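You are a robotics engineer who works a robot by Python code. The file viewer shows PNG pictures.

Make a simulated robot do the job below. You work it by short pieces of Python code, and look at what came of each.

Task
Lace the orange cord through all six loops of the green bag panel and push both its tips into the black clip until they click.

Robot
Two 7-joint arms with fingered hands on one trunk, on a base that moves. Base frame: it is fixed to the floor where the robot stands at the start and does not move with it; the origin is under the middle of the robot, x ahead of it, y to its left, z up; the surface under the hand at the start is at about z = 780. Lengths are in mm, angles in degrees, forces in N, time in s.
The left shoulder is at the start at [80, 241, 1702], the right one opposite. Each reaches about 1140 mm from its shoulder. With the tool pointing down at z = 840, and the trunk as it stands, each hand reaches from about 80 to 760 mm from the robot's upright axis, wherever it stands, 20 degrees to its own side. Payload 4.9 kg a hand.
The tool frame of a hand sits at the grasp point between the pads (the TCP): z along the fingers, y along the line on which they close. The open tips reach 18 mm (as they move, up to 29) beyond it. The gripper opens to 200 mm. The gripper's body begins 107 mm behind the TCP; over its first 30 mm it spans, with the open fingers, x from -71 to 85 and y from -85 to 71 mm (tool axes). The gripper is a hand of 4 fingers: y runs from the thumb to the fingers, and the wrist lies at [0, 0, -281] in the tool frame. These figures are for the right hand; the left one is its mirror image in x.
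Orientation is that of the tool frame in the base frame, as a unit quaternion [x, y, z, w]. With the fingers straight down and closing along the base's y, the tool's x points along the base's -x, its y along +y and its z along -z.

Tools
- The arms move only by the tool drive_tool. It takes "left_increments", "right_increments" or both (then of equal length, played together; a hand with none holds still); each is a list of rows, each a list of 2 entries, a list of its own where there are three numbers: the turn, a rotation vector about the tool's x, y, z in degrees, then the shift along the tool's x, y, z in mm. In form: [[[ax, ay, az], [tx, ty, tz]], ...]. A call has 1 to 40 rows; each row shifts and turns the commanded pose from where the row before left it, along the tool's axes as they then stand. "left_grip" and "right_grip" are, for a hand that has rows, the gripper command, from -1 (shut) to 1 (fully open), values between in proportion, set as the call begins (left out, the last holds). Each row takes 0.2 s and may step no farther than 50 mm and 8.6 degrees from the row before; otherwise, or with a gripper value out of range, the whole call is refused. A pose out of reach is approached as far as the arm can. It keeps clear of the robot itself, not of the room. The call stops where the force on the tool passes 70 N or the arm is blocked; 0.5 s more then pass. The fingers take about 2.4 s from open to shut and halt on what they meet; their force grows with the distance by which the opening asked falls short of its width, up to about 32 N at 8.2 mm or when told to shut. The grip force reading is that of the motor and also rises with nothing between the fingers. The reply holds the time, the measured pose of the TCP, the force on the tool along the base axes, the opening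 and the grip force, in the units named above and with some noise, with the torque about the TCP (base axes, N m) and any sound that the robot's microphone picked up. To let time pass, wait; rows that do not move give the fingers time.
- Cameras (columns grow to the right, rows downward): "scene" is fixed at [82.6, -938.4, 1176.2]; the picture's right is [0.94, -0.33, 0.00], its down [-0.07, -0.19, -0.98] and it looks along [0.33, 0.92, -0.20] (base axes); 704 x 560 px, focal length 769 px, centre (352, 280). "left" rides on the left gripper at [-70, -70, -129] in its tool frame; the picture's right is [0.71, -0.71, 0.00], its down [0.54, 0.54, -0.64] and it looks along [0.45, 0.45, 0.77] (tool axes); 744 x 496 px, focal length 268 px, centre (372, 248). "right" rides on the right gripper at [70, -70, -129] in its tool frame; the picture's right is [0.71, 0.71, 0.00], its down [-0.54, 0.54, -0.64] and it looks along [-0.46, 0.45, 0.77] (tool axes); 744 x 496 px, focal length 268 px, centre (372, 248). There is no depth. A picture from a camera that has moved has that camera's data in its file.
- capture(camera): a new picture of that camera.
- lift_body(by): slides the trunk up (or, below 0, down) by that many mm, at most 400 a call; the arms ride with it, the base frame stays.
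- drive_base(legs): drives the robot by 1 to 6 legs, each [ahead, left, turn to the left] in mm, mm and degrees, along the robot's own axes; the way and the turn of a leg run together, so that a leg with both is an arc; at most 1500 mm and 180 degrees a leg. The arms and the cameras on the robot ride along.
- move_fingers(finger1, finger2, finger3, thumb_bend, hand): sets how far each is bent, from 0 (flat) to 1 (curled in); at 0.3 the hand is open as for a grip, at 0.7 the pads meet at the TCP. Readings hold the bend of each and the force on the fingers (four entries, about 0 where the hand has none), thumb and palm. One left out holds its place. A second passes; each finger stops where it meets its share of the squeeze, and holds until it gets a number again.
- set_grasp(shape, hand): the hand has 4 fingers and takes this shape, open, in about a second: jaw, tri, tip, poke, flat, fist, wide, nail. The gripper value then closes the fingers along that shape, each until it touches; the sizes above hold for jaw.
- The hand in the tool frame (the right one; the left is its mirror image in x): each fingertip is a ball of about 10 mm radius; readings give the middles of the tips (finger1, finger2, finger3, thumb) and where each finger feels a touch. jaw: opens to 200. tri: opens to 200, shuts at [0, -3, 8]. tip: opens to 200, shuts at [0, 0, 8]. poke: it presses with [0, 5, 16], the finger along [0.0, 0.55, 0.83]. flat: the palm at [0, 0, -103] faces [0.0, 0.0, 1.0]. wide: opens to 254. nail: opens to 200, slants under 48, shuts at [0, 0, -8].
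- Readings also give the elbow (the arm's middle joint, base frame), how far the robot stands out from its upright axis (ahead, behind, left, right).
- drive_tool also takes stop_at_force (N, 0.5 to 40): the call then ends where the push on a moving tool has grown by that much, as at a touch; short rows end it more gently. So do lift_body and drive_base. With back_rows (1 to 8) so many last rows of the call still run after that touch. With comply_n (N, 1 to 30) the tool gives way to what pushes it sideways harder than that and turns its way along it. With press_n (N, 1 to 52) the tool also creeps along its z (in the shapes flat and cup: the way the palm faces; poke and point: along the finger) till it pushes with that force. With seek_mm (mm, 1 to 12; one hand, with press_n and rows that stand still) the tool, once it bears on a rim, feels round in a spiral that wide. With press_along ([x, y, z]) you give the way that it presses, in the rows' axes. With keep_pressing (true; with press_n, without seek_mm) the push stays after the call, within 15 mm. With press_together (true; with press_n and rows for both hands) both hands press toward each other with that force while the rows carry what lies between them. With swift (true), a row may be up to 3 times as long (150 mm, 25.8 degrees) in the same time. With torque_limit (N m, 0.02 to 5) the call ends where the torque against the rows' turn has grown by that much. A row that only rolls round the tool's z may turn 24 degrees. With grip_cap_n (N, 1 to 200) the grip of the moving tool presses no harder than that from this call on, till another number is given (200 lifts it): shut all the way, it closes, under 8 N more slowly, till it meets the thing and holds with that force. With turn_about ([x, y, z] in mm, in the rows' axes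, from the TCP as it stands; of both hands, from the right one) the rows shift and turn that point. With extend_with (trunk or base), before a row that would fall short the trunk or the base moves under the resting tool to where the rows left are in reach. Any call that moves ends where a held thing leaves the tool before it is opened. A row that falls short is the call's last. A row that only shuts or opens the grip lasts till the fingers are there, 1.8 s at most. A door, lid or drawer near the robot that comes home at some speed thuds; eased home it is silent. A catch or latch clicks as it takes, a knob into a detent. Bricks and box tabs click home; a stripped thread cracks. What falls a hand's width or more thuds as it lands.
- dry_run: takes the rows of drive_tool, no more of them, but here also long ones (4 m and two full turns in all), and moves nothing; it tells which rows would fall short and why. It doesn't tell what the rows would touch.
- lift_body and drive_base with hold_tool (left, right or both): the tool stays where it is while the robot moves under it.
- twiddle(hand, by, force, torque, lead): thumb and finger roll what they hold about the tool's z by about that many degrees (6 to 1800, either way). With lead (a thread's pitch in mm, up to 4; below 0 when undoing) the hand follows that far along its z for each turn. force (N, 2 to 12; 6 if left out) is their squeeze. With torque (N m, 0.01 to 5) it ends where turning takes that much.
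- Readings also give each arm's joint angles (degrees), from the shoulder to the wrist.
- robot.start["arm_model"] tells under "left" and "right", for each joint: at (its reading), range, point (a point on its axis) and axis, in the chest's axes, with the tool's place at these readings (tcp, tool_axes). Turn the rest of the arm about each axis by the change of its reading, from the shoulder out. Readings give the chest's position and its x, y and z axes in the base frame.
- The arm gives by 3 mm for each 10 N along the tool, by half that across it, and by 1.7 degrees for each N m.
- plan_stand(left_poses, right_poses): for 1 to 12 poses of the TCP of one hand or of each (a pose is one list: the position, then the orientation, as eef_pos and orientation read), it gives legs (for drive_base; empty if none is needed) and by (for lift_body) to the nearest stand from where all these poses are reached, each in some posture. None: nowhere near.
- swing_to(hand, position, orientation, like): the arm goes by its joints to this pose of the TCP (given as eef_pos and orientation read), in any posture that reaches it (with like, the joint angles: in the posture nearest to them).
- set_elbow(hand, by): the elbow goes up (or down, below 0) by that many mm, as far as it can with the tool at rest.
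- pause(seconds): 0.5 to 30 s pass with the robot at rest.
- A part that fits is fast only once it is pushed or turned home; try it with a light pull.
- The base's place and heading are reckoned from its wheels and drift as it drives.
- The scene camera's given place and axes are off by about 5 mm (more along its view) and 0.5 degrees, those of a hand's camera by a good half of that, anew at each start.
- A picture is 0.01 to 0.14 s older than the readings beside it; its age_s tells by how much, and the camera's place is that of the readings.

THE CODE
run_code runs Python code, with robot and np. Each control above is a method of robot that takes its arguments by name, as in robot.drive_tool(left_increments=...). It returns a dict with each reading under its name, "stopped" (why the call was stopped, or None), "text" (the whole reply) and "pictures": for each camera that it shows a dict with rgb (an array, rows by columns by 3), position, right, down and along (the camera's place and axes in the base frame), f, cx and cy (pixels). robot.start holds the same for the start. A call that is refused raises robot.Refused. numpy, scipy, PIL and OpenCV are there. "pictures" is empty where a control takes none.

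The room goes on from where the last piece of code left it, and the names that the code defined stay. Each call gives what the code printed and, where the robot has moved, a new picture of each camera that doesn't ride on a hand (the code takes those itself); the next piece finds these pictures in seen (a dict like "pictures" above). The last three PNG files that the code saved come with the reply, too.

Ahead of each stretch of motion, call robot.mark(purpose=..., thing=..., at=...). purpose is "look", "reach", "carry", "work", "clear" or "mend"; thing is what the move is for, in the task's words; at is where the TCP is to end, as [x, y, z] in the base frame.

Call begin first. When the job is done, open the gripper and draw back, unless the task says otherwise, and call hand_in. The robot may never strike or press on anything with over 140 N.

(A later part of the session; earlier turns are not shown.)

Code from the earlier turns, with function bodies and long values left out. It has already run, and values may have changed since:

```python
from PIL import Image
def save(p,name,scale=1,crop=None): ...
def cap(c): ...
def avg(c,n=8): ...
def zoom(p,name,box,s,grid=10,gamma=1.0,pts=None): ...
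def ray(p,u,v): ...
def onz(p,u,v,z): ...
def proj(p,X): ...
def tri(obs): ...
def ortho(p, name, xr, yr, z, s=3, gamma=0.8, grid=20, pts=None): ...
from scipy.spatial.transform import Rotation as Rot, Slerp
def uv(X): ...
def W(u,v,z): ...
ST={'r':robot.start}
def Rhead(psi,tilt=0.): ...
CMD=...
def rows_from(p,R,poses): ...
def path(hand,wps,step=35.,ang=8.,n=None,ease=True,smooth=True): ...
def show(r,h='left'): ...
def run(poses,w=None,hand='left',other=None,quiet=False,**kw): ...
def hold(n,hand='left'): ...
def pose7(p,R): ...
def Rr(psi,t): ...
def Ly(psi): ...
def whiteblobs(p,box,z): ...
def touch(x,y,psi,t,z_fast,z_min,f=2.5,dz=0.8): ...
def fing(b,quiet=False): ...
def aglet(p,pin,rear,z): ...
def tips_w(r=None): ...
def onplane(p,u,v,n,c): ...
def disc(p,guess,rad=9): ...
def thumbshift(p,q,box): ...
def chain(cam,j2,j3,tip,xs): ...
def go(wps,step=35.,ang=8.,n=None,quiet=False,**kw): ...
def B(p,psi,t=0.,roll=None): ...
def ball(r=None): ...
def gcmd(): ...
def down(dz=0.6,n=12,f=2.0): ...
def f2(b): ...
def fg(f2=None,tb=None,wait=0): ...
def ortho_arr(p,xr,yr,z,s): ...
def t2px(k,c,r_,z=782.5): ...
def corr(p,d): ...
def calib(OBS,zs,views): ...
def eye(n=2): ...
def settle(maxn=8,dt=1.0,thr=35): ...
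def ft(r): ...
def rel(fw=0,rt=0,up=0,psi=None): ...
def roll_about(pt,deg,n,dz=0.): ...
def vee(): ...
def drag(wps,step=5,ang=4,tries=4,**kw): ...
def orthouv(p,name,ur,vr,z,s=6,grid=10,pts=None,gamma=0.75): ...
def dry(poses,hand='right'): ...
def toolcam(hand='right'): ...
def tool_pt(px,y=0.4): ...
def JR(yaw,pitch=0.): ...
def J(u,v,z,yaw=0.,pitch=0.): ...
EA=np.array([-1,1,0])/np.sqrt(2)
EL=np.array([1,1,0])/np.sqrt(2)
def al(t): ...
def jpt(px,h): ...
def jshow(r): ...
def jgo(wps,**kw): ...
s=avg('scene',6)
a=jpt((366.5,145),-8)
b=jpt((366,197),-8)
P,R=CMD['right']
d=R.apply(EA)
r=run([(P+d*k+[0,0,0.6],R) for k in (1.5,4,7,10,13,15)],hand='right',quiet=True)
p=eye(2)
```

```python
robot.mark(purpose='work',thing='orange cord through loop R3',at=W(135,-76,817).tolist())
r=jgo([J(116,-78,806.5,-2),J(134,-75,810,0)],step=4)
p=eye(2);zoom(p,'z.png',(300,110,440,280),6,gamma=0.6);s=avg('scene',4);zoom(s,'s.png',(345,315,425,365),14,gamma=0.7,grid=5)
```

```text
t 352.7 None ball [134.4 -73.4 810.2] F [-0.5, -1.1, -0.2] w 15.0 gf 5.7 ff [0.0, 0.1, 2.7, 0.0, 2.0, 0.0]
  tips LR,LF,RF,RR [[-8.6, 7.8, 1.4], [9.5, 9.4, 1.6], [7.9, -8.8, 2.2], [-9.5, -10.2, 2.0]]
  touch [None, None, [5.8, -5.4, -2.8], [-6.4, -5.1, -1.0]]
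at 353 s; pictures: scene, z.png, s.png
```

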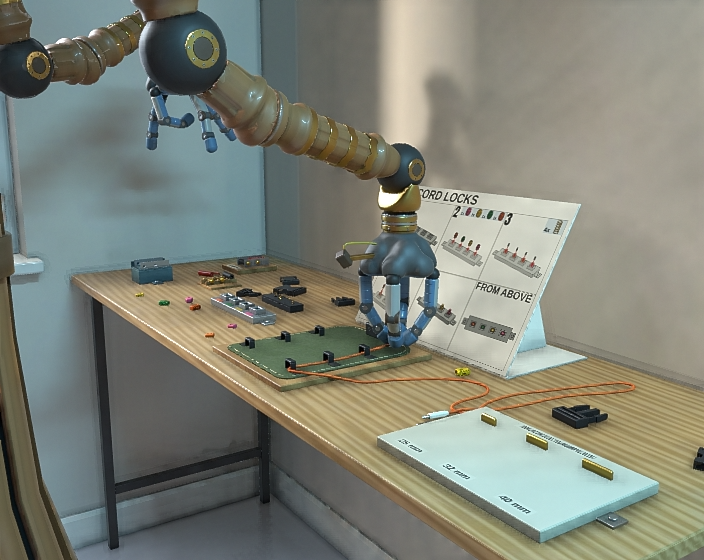

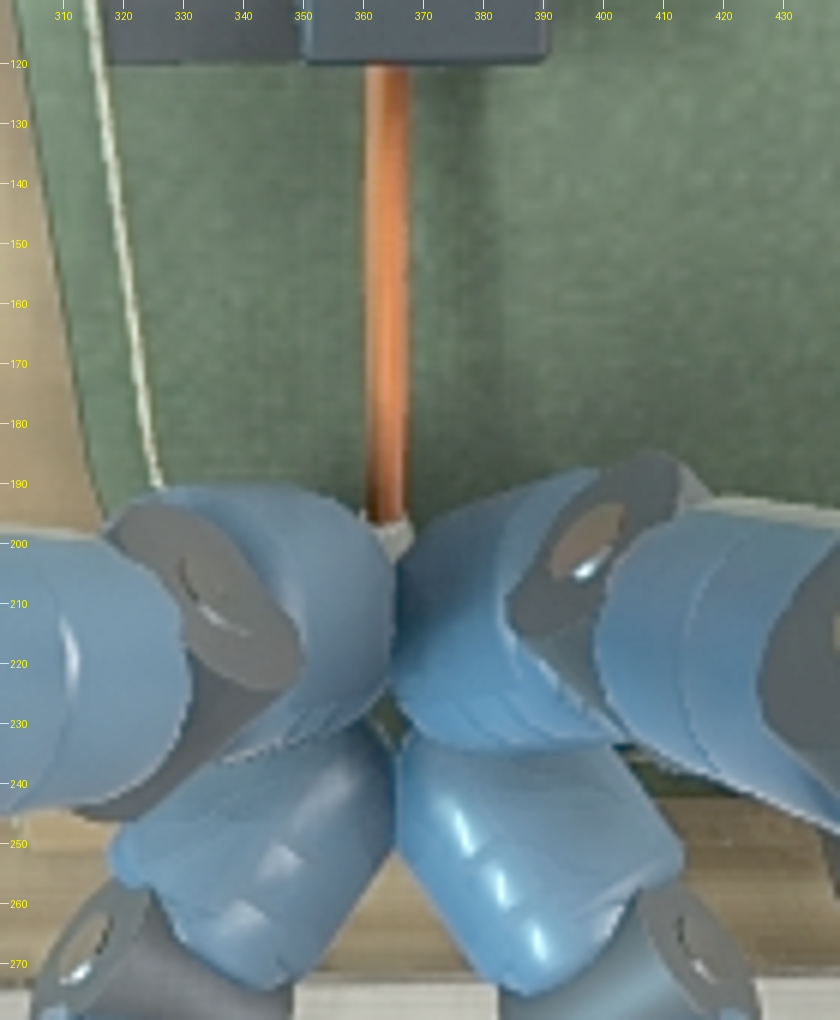

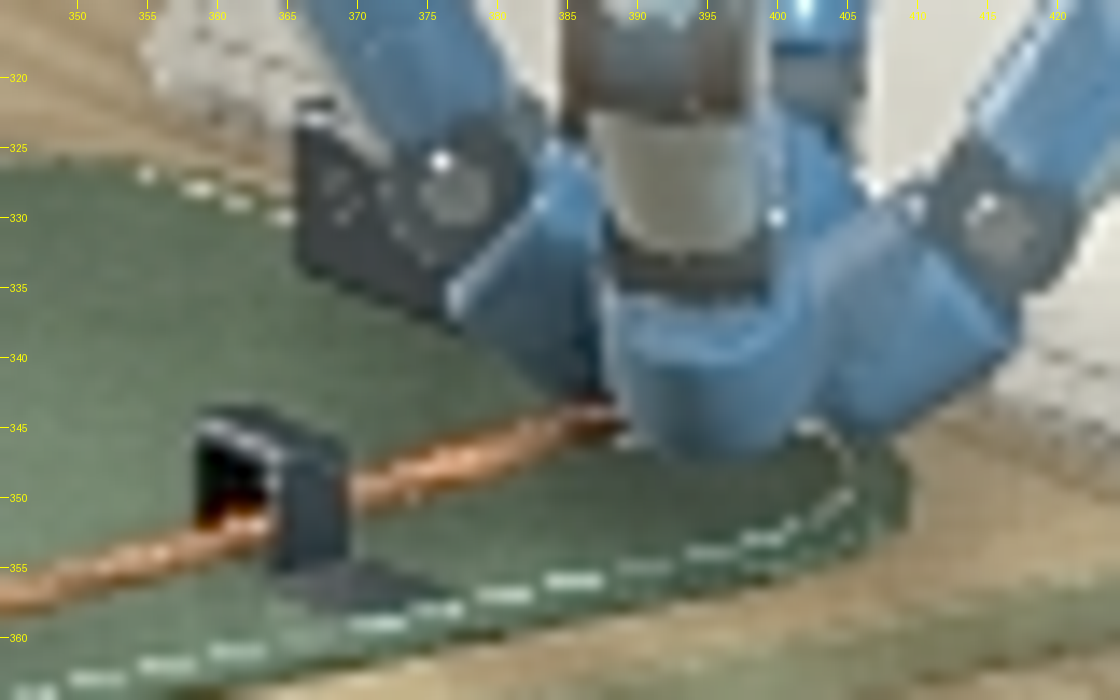

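```python
r=jgo([J(161,-72,809.5,0)],step=5)
r=jgo([J(150,-71,804.6,0)],step=3)
p=eye(1);zoom(p,'z0.png',(300,110,440,280),5,gamma=0.6)
P,R=CMD['right'];d=R.apply(EA)
r=run([(P,R),(P,R),(P,R)],hand='right',w=19,quiet=True);jshow(r)
r=robot.pause(seconds=0.5);ST['r']=r
p=eye(2);zoom(p,'z.png',(300,110,440,280),6,gamma=0.6)
```

```text
t 354.6 None ball [161.  -70.9 809.8] F [0.7, 0.5, -0.2] w 15.0 gf 5.4 ff [0.0, 0.1, 2.8, 0.1, 1.9, 0.0]
  tips LR,LF,RF,RR [[-8.6, 7.8, 1.4], [9.5, 9.4, 1.6], [7.9, -8.8, 2.2], [-9.5, -10.2, 2.0]]
  touch [None, None, [6.4, -5.5, -3.3], [-6.1, -4.5, -0.9]]
t 356.2 None ball [149.8 -70.1 805.6] F [0.0, -0.1, -1.2] w 15.0 gf 6.0 ff [0.0, 0.0, 2.7, 0.1, 2.1, 0.0]
  tips LR,LF,RF,RR [[-8.6, 7.8, 1.4], [9.5, 9.4, 1.6], [7.9, -8.8, 2.2], [-9.5, -10.2, 2.0]]
  touch [None, None, [6.5, -4.5, -2.5], [-5.5, -4.7, -0.8]]
t 357.4 None ball [150.  -70.  805.7] F [-0.6, 0.6, -0.5] w 19.0 gf 0.1 ff [0.1, 0.0, 0.0, 0.0, 0.0, 0.1]
  tips LR,LF,RF,RR [[-13.4, 13.7, -0.6], [12.0, 12.9, -0.1], [12.9, -12.3, -0.4], [-13.3, -13.2, 1.0]]
at 358 s; pictures: scene, z0.png, z.png
```

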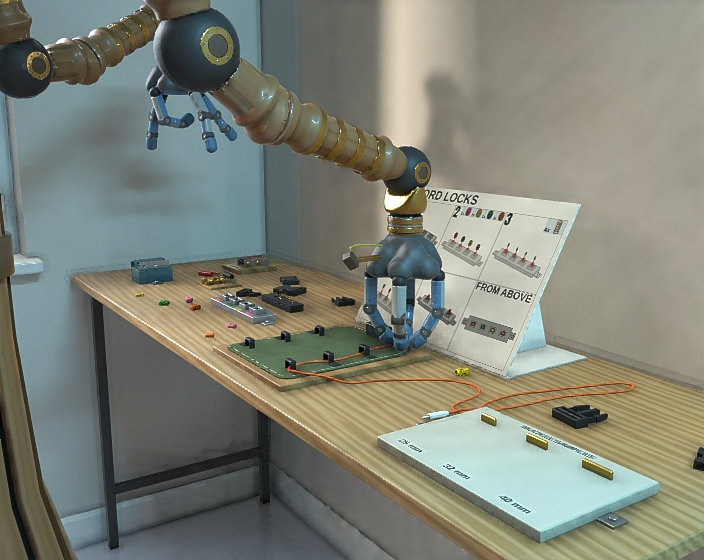

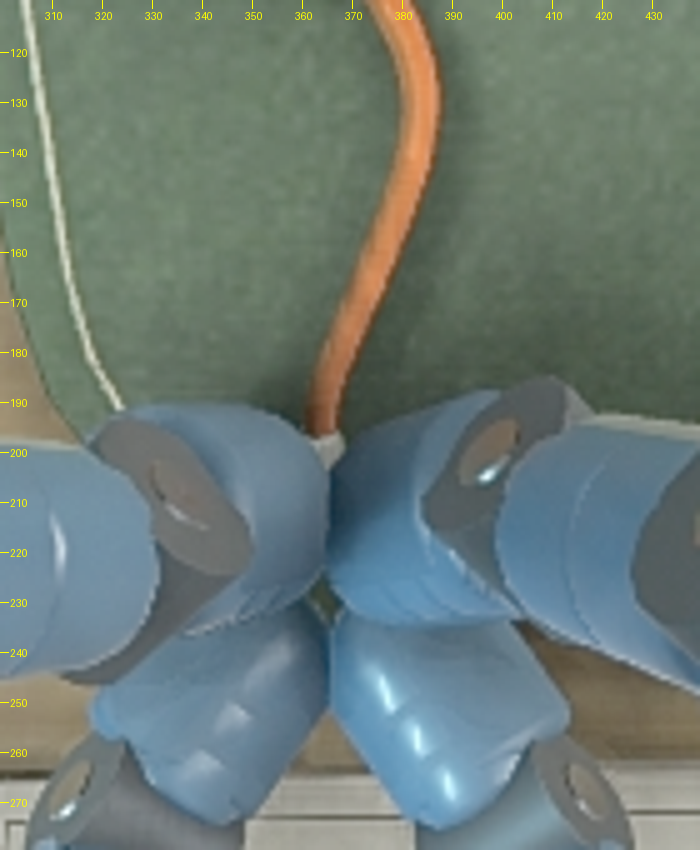

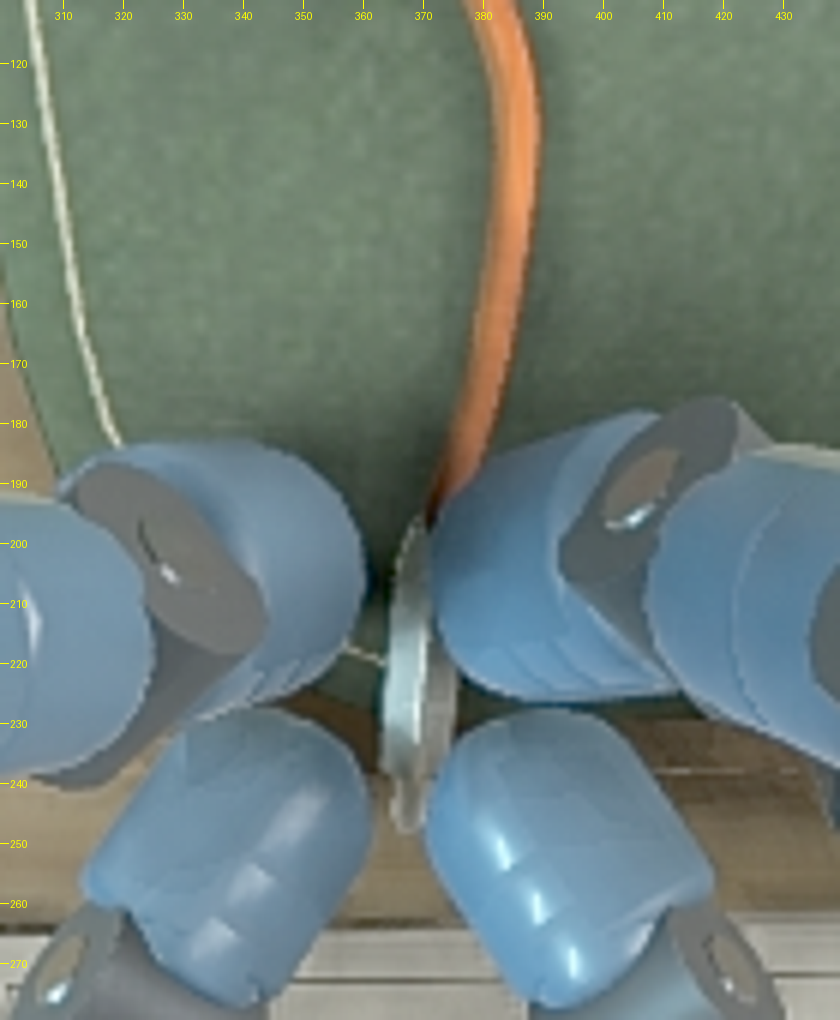

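```python
a=jpt((373,196),-9.7);b=jpt((368.5,238.5),-9.7);print(a,b)
P,R=CMD['right'];d=R.apply(EA);l=R.apply(EL)
P2=P+d*(a[0]+10.5)+l*2.3+[0,0,-0.8]
r=run([(P+(P2-P)*k,R) for k in (0.3,0.7,1,1)],hand='right',quiet=True);jshow(r)
p=eye(2);zoom(p,'z.png',(310,150,430,280),8,gamma=0.6)
```

```text
[-17.4   3.7  -9.7] [15.2  0.9 -9.7]
t 358.8 None ball [142.1 -68.8 804.8] F [-0.5, -0.3, 0.0] w 20.0 gf 0.0 ff [0.0, 0.0, 0.0, 0.0, 0.1, 0.0]
  tips LR,LF,RF,RR [[-13.4, 13.7, -0.6], [14.1, 13.2, 0.1], [13.9, -13.2, 0.5], [-13.3, -13.2, 1.0]]
at 359 s; pictures: scene, z.png
```

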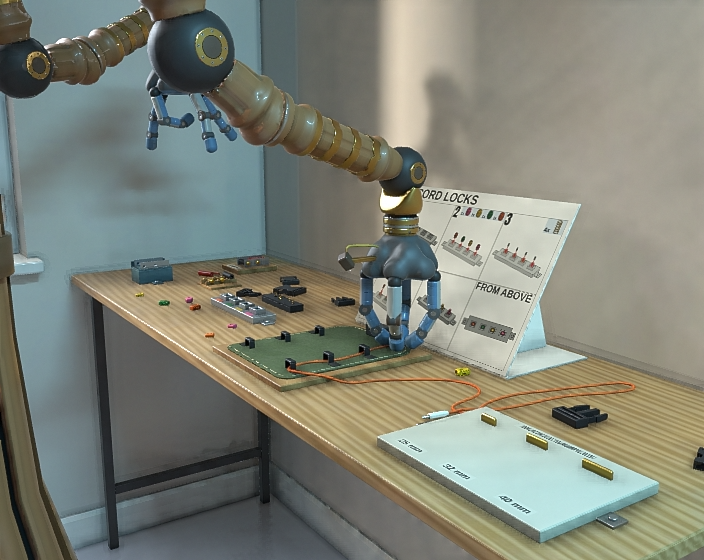

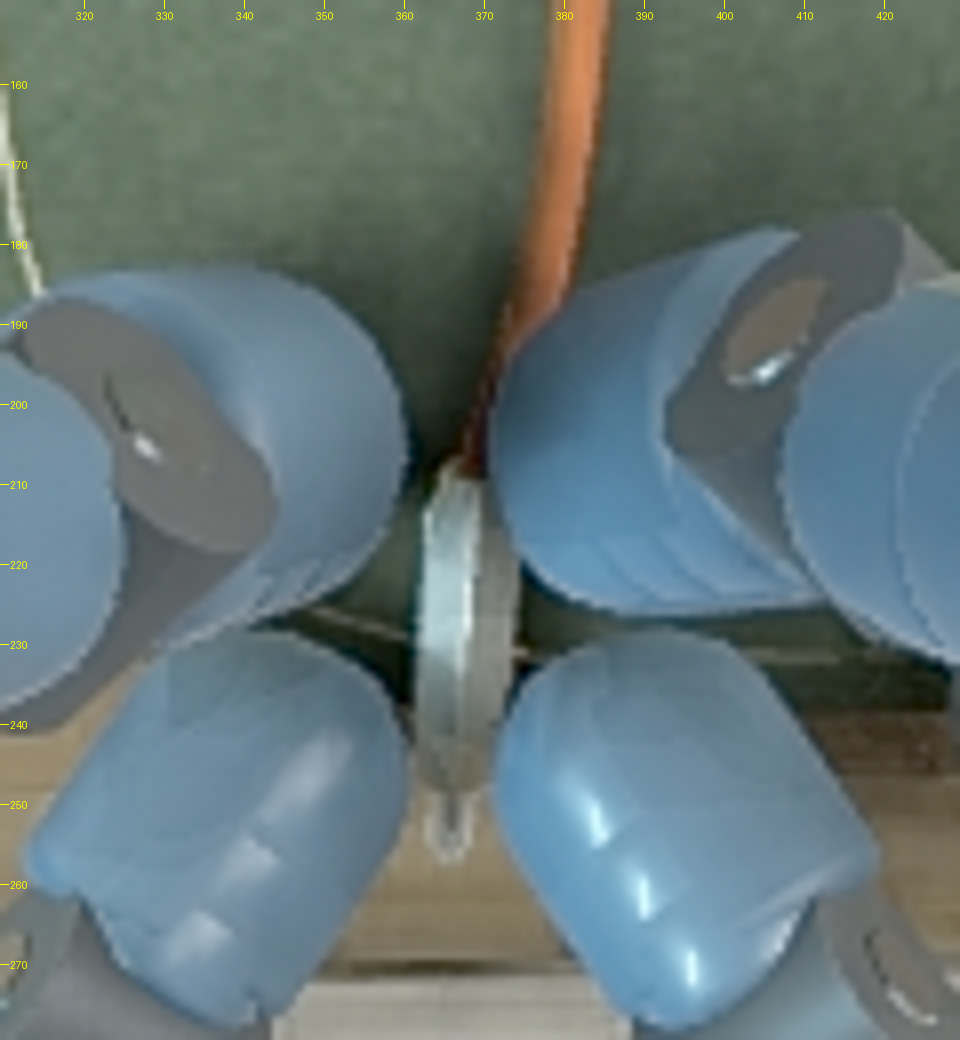

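```python
print(jpt((368.5,208),-8.8),jpt((365.7,248.5),-8.8),jpt((365.5,257),-8.8))
P,R=CMD['right'];d=R.apply(EA);l=R.apply(EL)
P2=P+d*1.8+[0,0,-0.5]
r=run([(P2,R)]*2,hand='right',quiet=True)
r=run([(P2,R)]*4,hand='right',w=10,grip_cap_n=8,quiet=True);jshow(r)
p=eye(2);zoom(p,'z0.png',(320,170,420,280),8,gamma=0.6)
robot.mark(purpose='carry',thing='tip of the orange cord to the clip',at=W(100,-12,820).tolist())
r=run([(P2+[0,0,k],R) for k in (1.5,4,7)],hand='right',quiet=True);jshow(r)
p=eye(2);zoom(p,'z.png',(320,170,420,280),8,gamma=0.6);s=avg('scene',4);zoom(s,'s.png',(355,315,435,365),14,gamma=0.7,grid=5)
```

```text
[-9.6  1.  -8.8] [23.3 -1.  -8.8] [31.3 -1.3 -8.8]
t 360.6 None ball [142.4 -68.5 803.7] F [-0.6, 0.6, 0.9] w 12.9 gf 8.0 ff [0.0, 4.5, 4.4, 0.1, 3.1, 0.0]
  tips LR,LF,RF,RR [[-7.7, 8.0, 1.9], [9.1, 8.7, 2.7], [8.9, -7.6, 2.2], [-8.6, -7.8, 2.1]]
  touch [None, [6.6, 4.0, -3.5], [7.6, -4.5, -2.3], [-3.8, -4.8, -1.3]]
t 361.6 None ball [144.6 -68.2 810.8] F [0.6, -0.3, 0.2] w 12.4 gf 7.5 ff [0.1, 5.4, 5.2, 0.1, 4.0, 0.1]
  tips LR,LF,RF,RR [[-7.7, 8.0, 1.9], [9.1, 8.7, 2.7], [8.9, -7.6, 2.2], [-8.6, -7.8, 2.1]]
  touch [None, [5.6, 3.7, -3.0], [5.5, -5.4, -3.3], [-3.5, -4.9, -0.9]]
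at 362 s; pictures: scene, z0.png, z.png, s.png
```

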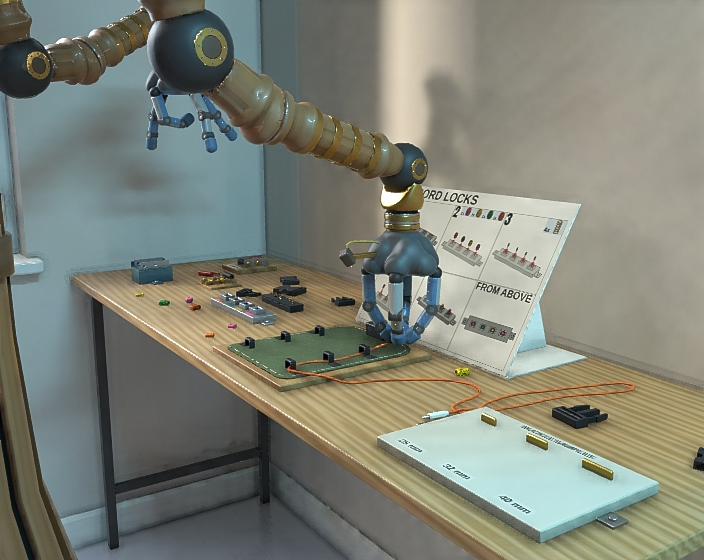

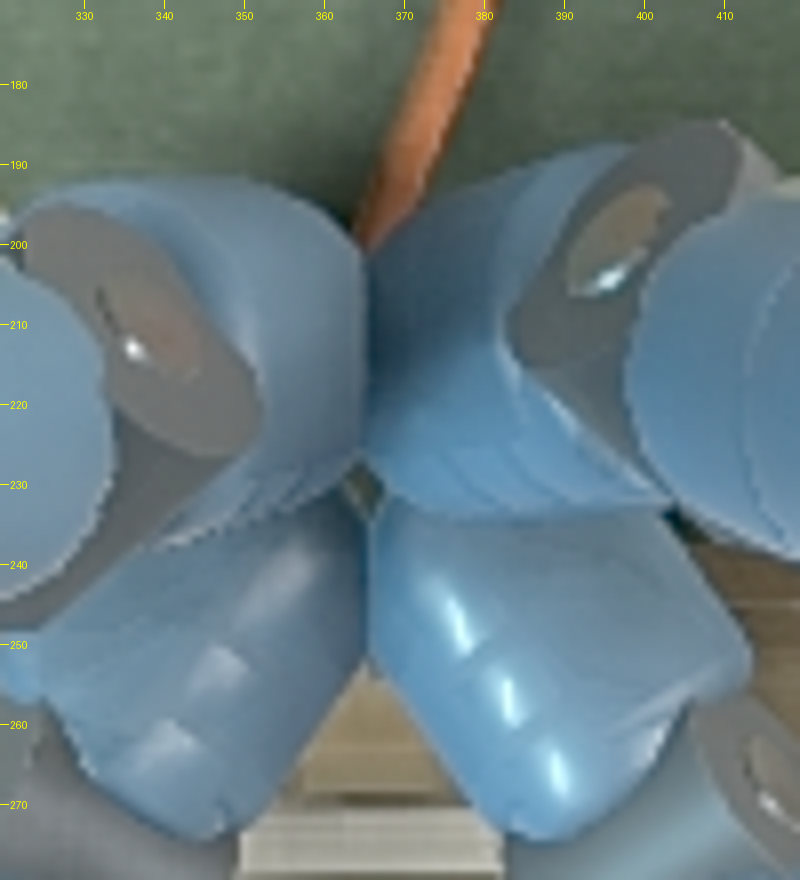

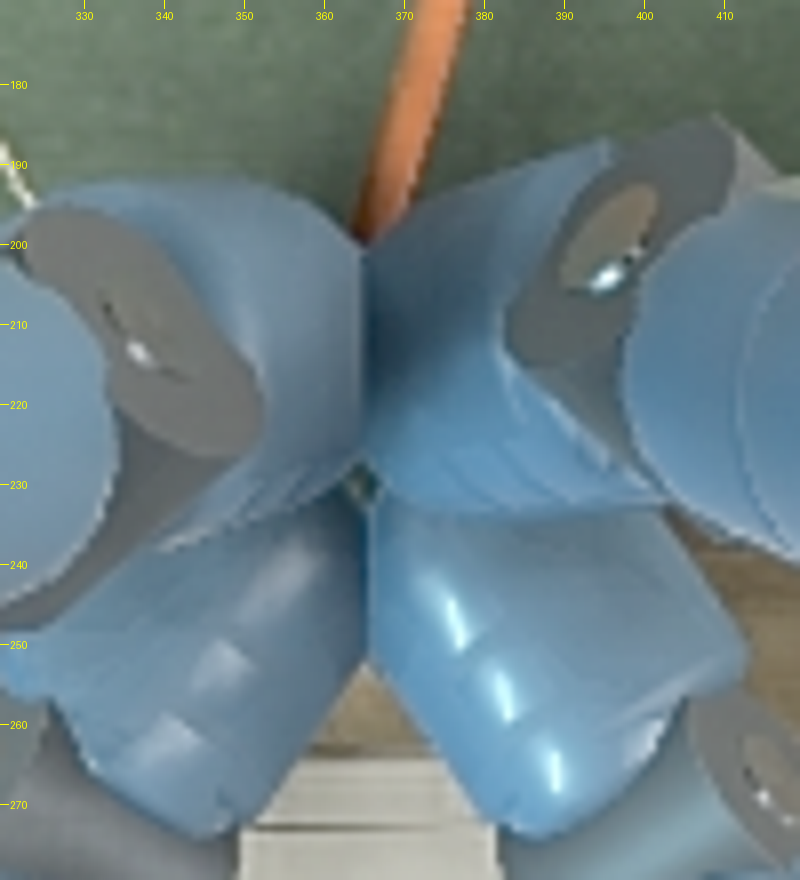

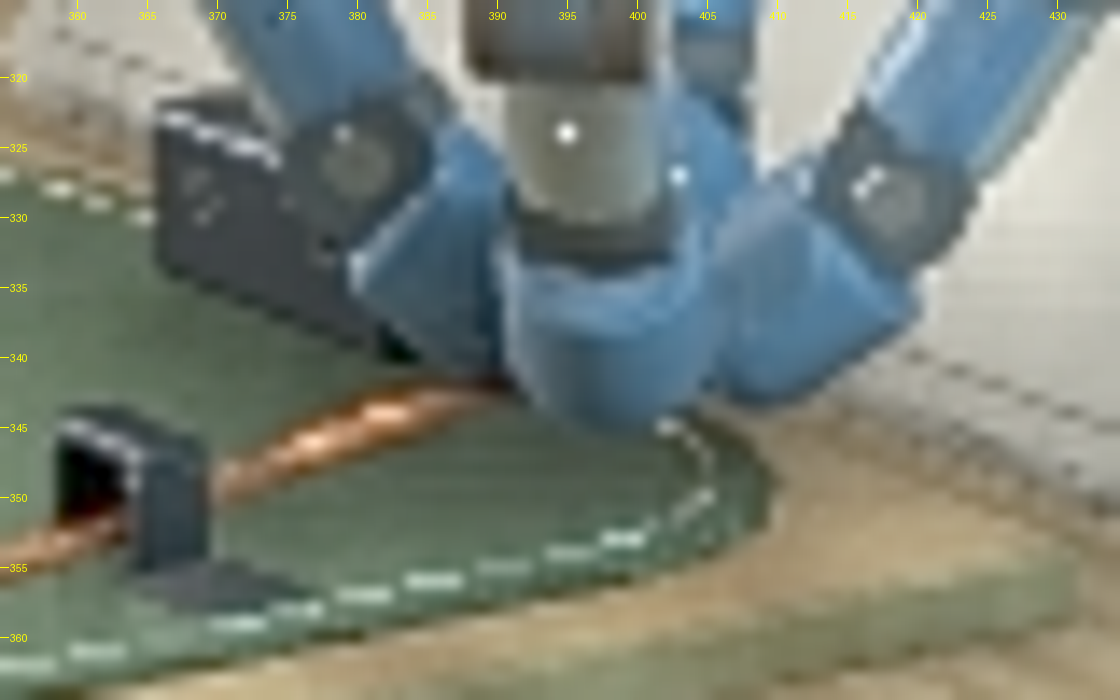

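```python
robot.mark(purpose='look',thing='tip of the orange cord',at=W(134,-70,822).tolist())
r=jgo([J(134,-70,814,-32)],step=4,ang=6)
s=avg('scene',10);p=eye(3)
cand=[ball()+Rot.from_quat(r['right_orientation']).apply(EA*a+np.array([0,0,7.7])) for a in (19,29)]
q=proj(s,np.array(cand));t=proj(s,tips_w());print(q,t)
zoom(s,'s.png',(375,320,425,355),24,gamma=0.7,grid=5,pts=list(q)+list(t));zoom(p,'z.png',(320,170,420,280),8,gamma=0.6)
```

```text
t 363.4 None ball [134.6 -69.  815.1] F [-0.2, -0.3, -0.7] w 12.4 gf 8.2 ff [0.0, 5.4, 5.2, 0.0, 3.9, 0.1]
  tips LR,LF,RF,RR [[-7.7, 8.0, 1.9], [9.1, 8.7, 2.7], [8.9, -7.6, 2.2], [-8.6, -7.8, 2.1]]
  touch [None, [5.7, 4.3, -2.0], [5.9, -5.4, -4.0], [-3.8, -4.7, -0.2]]
[[406.5 342.3]
 [412.3 342.2]] [[390.7 335.7]
 [400.4 335.1]
 [401.1 337.9]
 [390.9 338.1]]
at 363 s; pictures: scene, s.png, z.png
```

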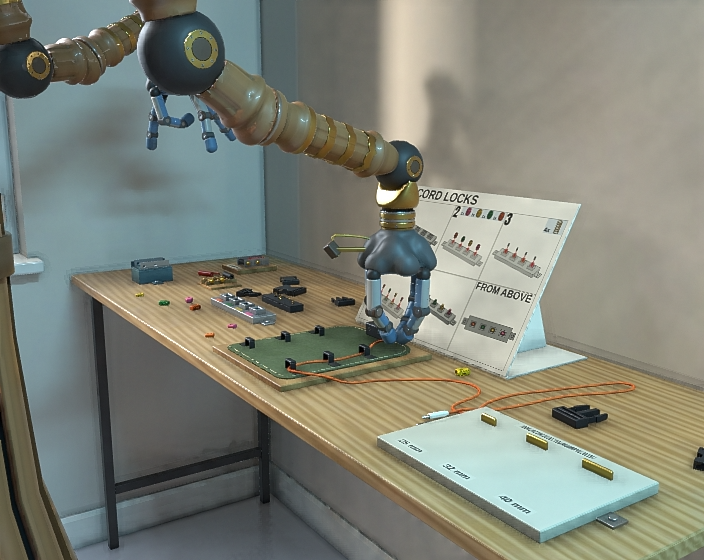

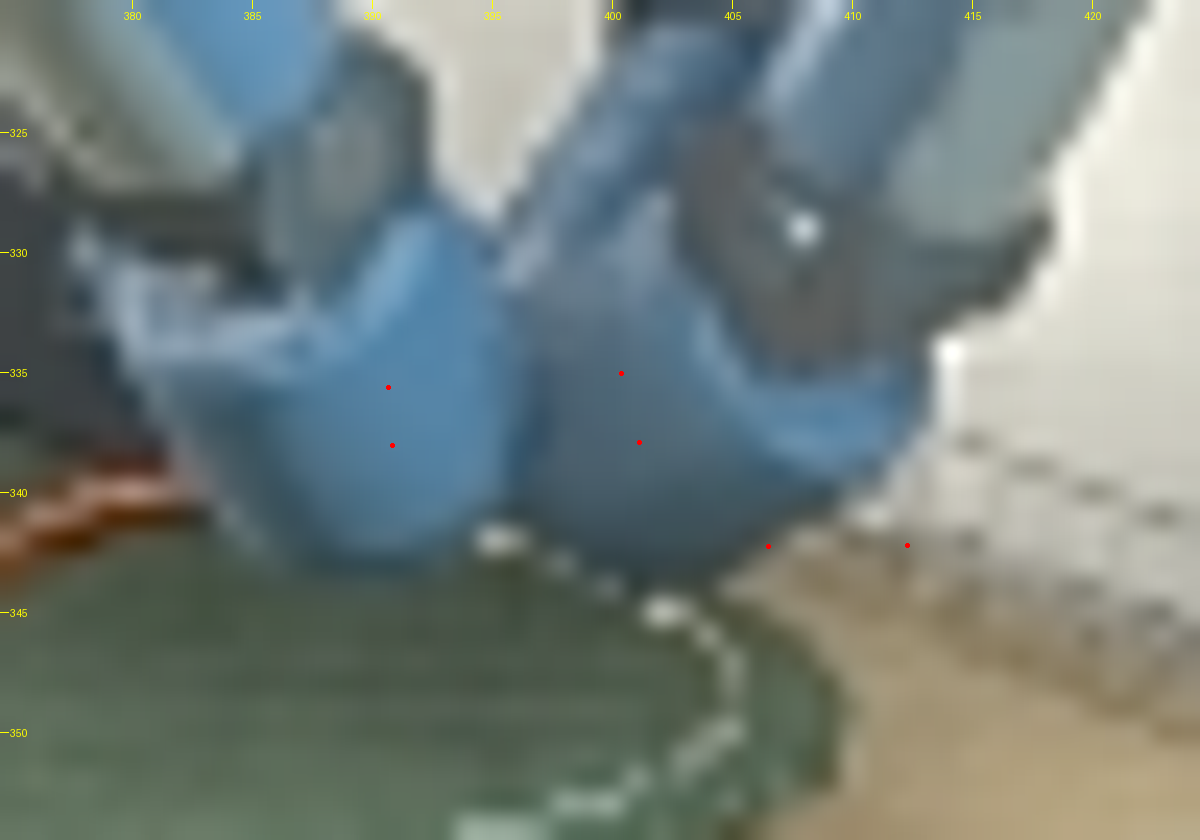

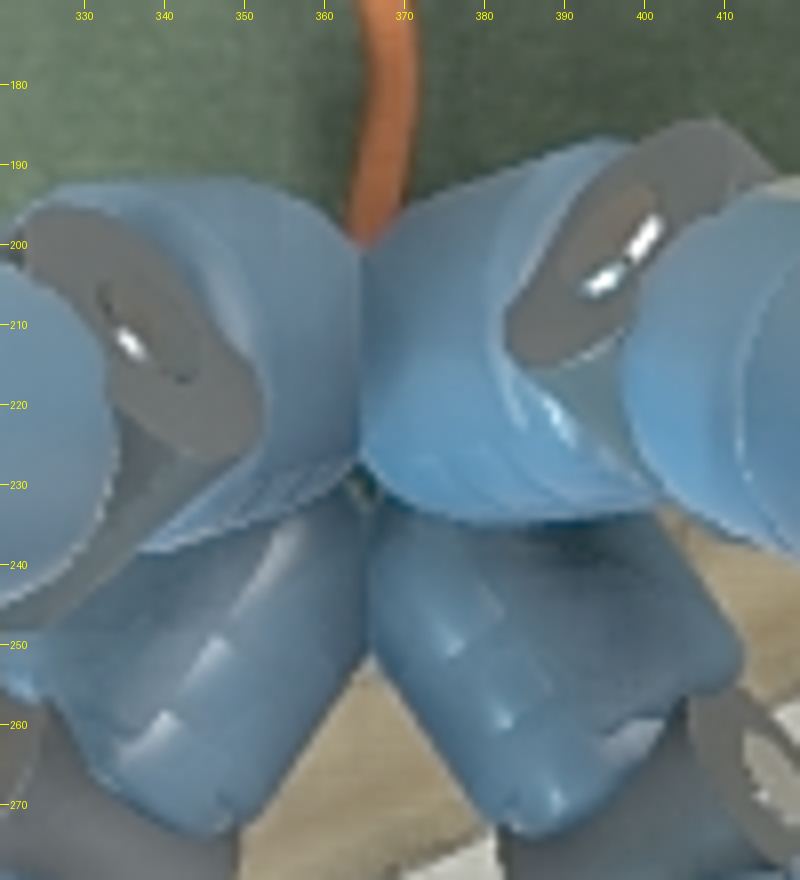

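```python
s_pin=s;tp=t
robot.mark(purpose='carry',thing='tip of the orange cord to the clip',at=W(100,-12,819).tolist())
r=jgo([J(118,-58,814,-15),J(104,-38,812.5,0),J(100,-13,811,0)],step=5,ang=6)
s=avg('scene',10);p=eye(4)
A=np.asarray(s_pin['rgb'],float);Bk=np.asarray(s['rgb'],float)
im=np.hstack([A[330:352,396:422],Bk[330:352,396:422],np.clip(128+2*(A-Bk*A.mean()/Bk.mean())[330:352,396:422],0,255)]).astype(np.uint8)
Image.fromarray(im).resize((78*20,22*20),Image.BICUBIC).save('s.png')
zoom(p,'z.png',(310,150,450,300),7,gamma=0.55)
```

```text
t 366.6 None ball [101.1 -12.6 811.5] F [-0.7, -0.3, 0.0] w 12.5 gf 8.3 ff [0.0, 5.8, 5.7, 0.0, 4.3, 0.0]
  tips LR,LF,RF,RR [[-8.6, 6.9, 2.2], [9.1, 8.7, 2.7], [8.0, -9.0, 1.8], [-8.6, -7.8, 2.1]]
  touch [None, [5.4, 4.3, -1.6], [6.8, -4.8, -3.5], [-3.4, -4.5, -0.8]]
at 367 s; pictures: scene, s.png, z.png
```

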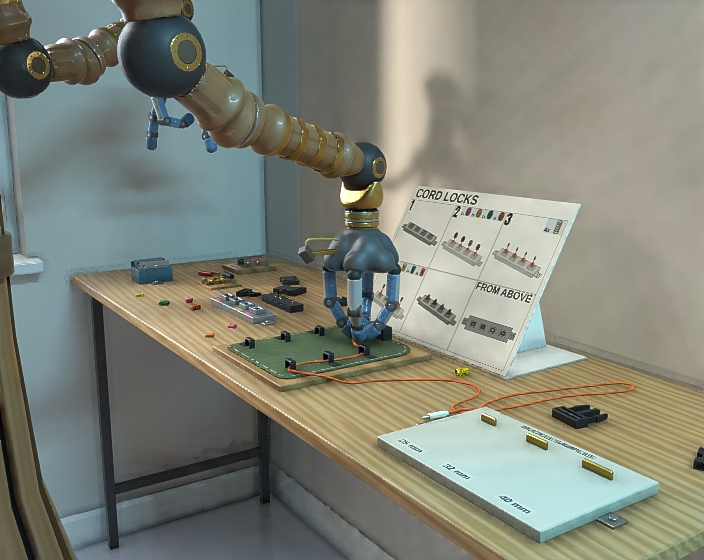

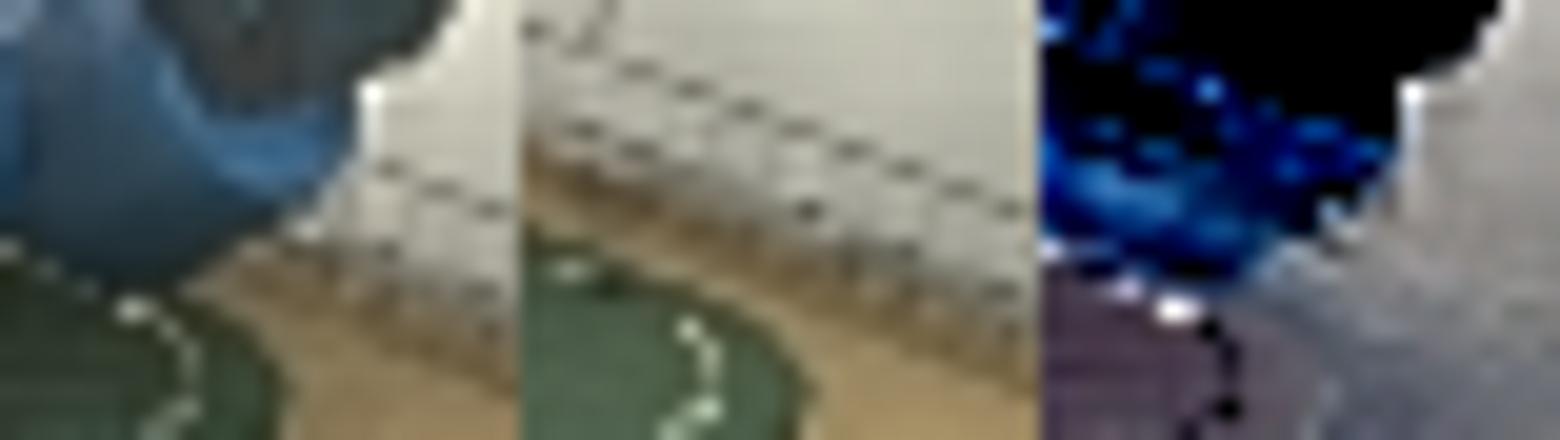

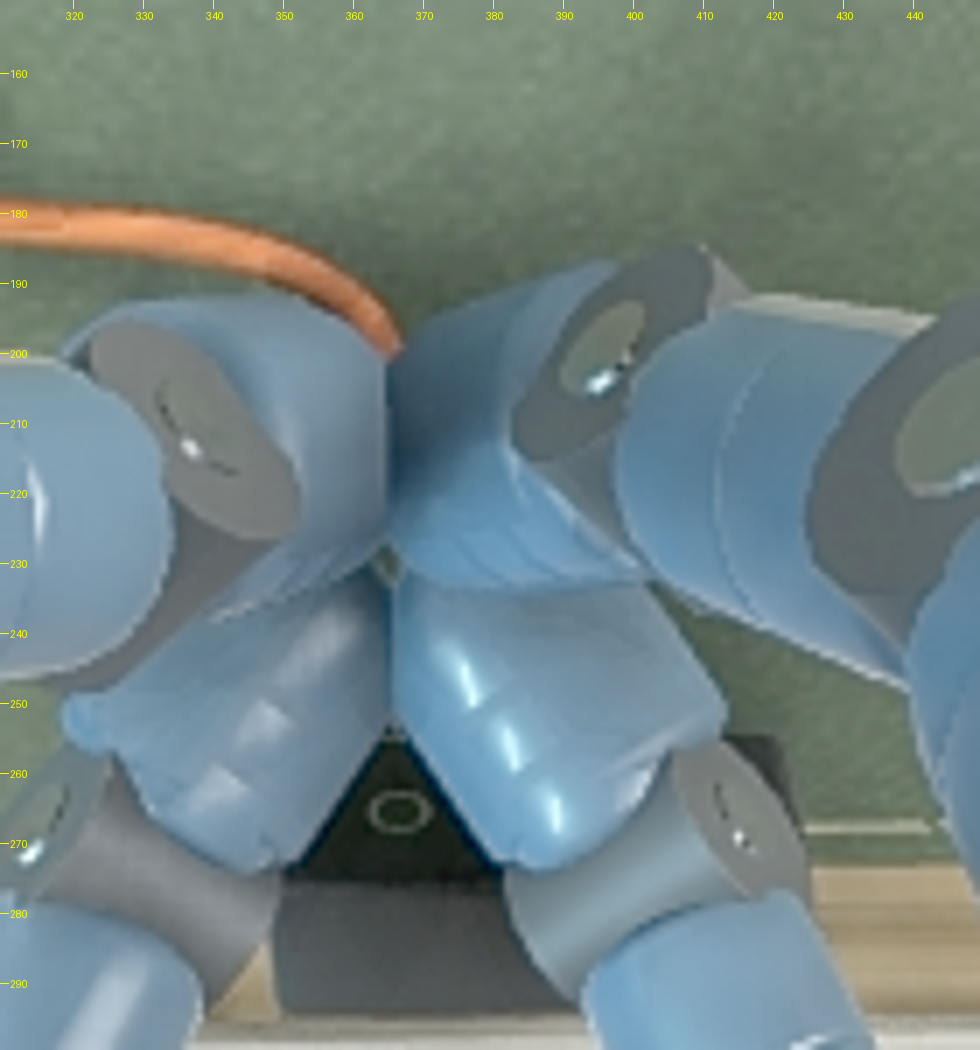

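```python
robot.mark(purpose='mend',thing='tip of the orange cord',at=W(97,-12,812).tolist())
r=jgo([J(103,-13,804.2,0)],step=2.5)
P,R=CMD['right']
r=run([(P,R)]*3,hand='right',w=19,quiet=True)
r=robot.pause(seconds=0.5);ST['r']=r;jshow(r)
p=eye(2);zoom(p,'z.png',(310,150,430,290),8,gamma=0.55)
```

```text
t 367.7 None ball [101.9 -12.2 804.7] F [-0.4, 0.7, 0.3] w 12.5 gf 8.5 ff [0.0, 5.8, 5.7, 0.0, 4.3, 0.1]
  tips LR,LF,RF,RR [[-8.6, 6.9, 2.2], [9.1, 8.7, 2.7], [8.0, -9.0, 1.8], [-8.6, -7.8, 2.1]]
  touch [None, [4.9, 4.2, -1.2], [6.4, -5.1, -4.0], [-3.8, -5.2, -0.9]]
t 369.7 None ball [101.6 -12.3 805. ] F [-1.5, -1.1, 1.0] w 18.7 gf 0.0 ff [0.0, 1.8, 0.0, 0.0, 0.0, 0.0]
  tips LR,LF,RF,RR [[-13.1, 13.2, 0.2], [13.0, 12.9, -0.1], [13.4, -14.1, 0.2], [-13.1, -13.8, -0.2]]
  touch [None, [36.8, 27.0, 10.8], None, None]
at 370 s; pictures: scene, z.png
```

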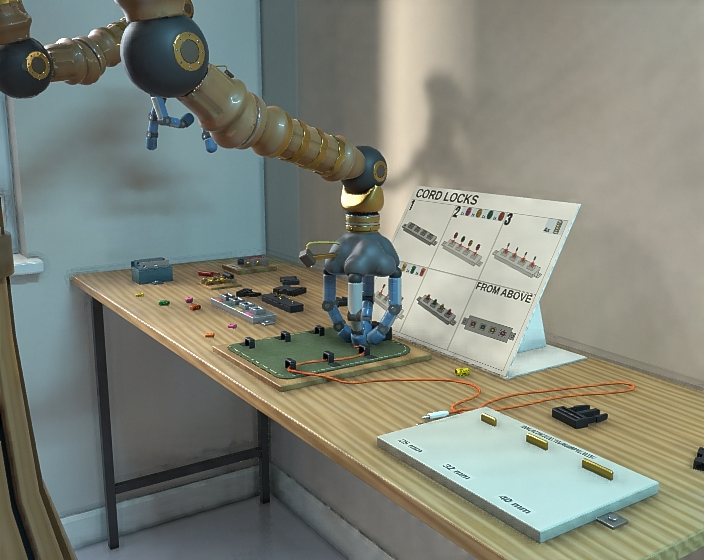

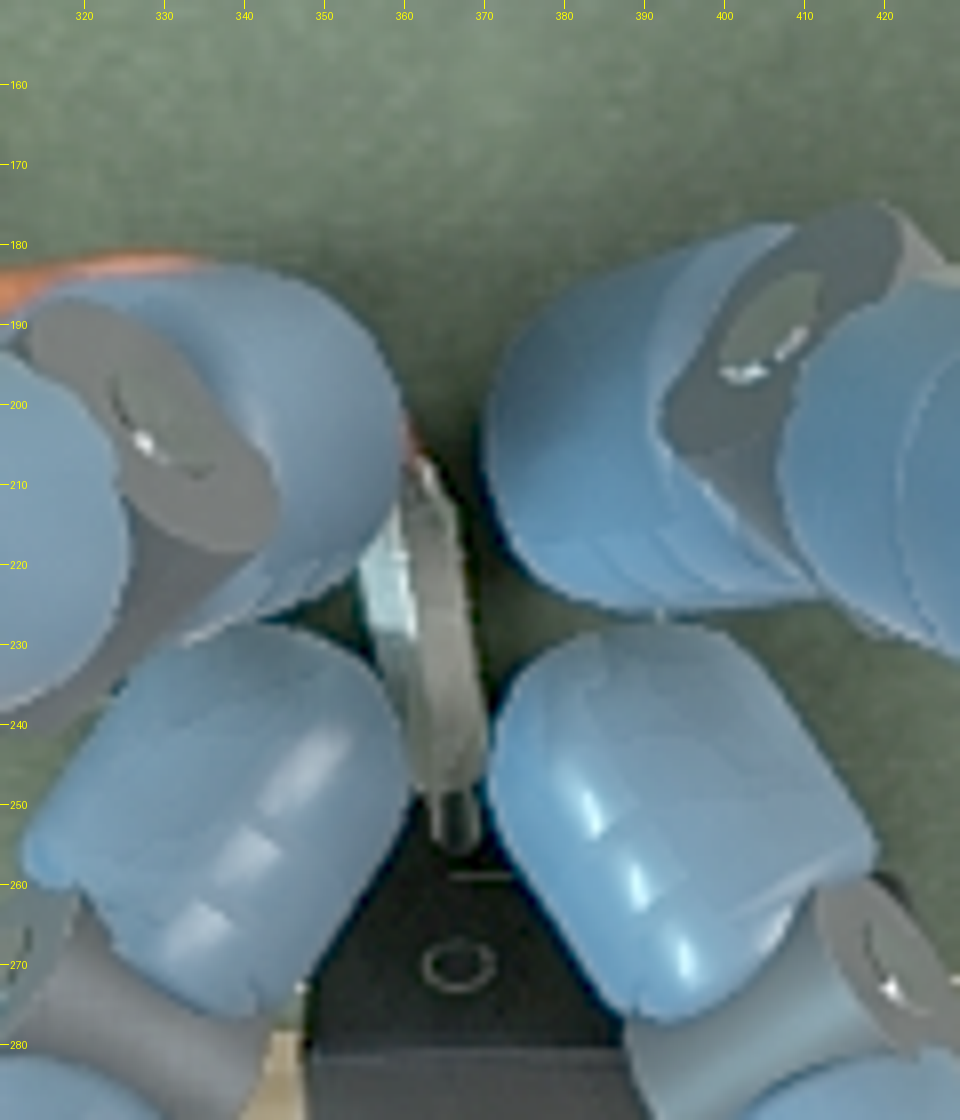

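```python
import inspect
p=eye(6);save(p,'a.png',2)
zoom(p,'b.png',(300,170,440,310),7,gamma=0.7)
s=avg('scene',4);save(s,'c.png',2)
jshow(ST['r'])
```

```text
t 369.7 None ball [101.6 -12.3 805. ] F [-1.5, -1.1, 1.0] w 18.7 gf 0.0 ff [0.0, 1.8, 0.0, 0.0, 0.0, 0.0]
  tips LR,LF,RF,RR [[-13.1, 13.2, 0.2], [13.0, 12.9, -0.1], [13.4, -14.1, 0.2], [-13.1, -13.8, -0.2]]
  touch [None, [36.8, 27.0, 10.8], None, None]
at 370 s; pictures: a.png, b.png, c.png
```

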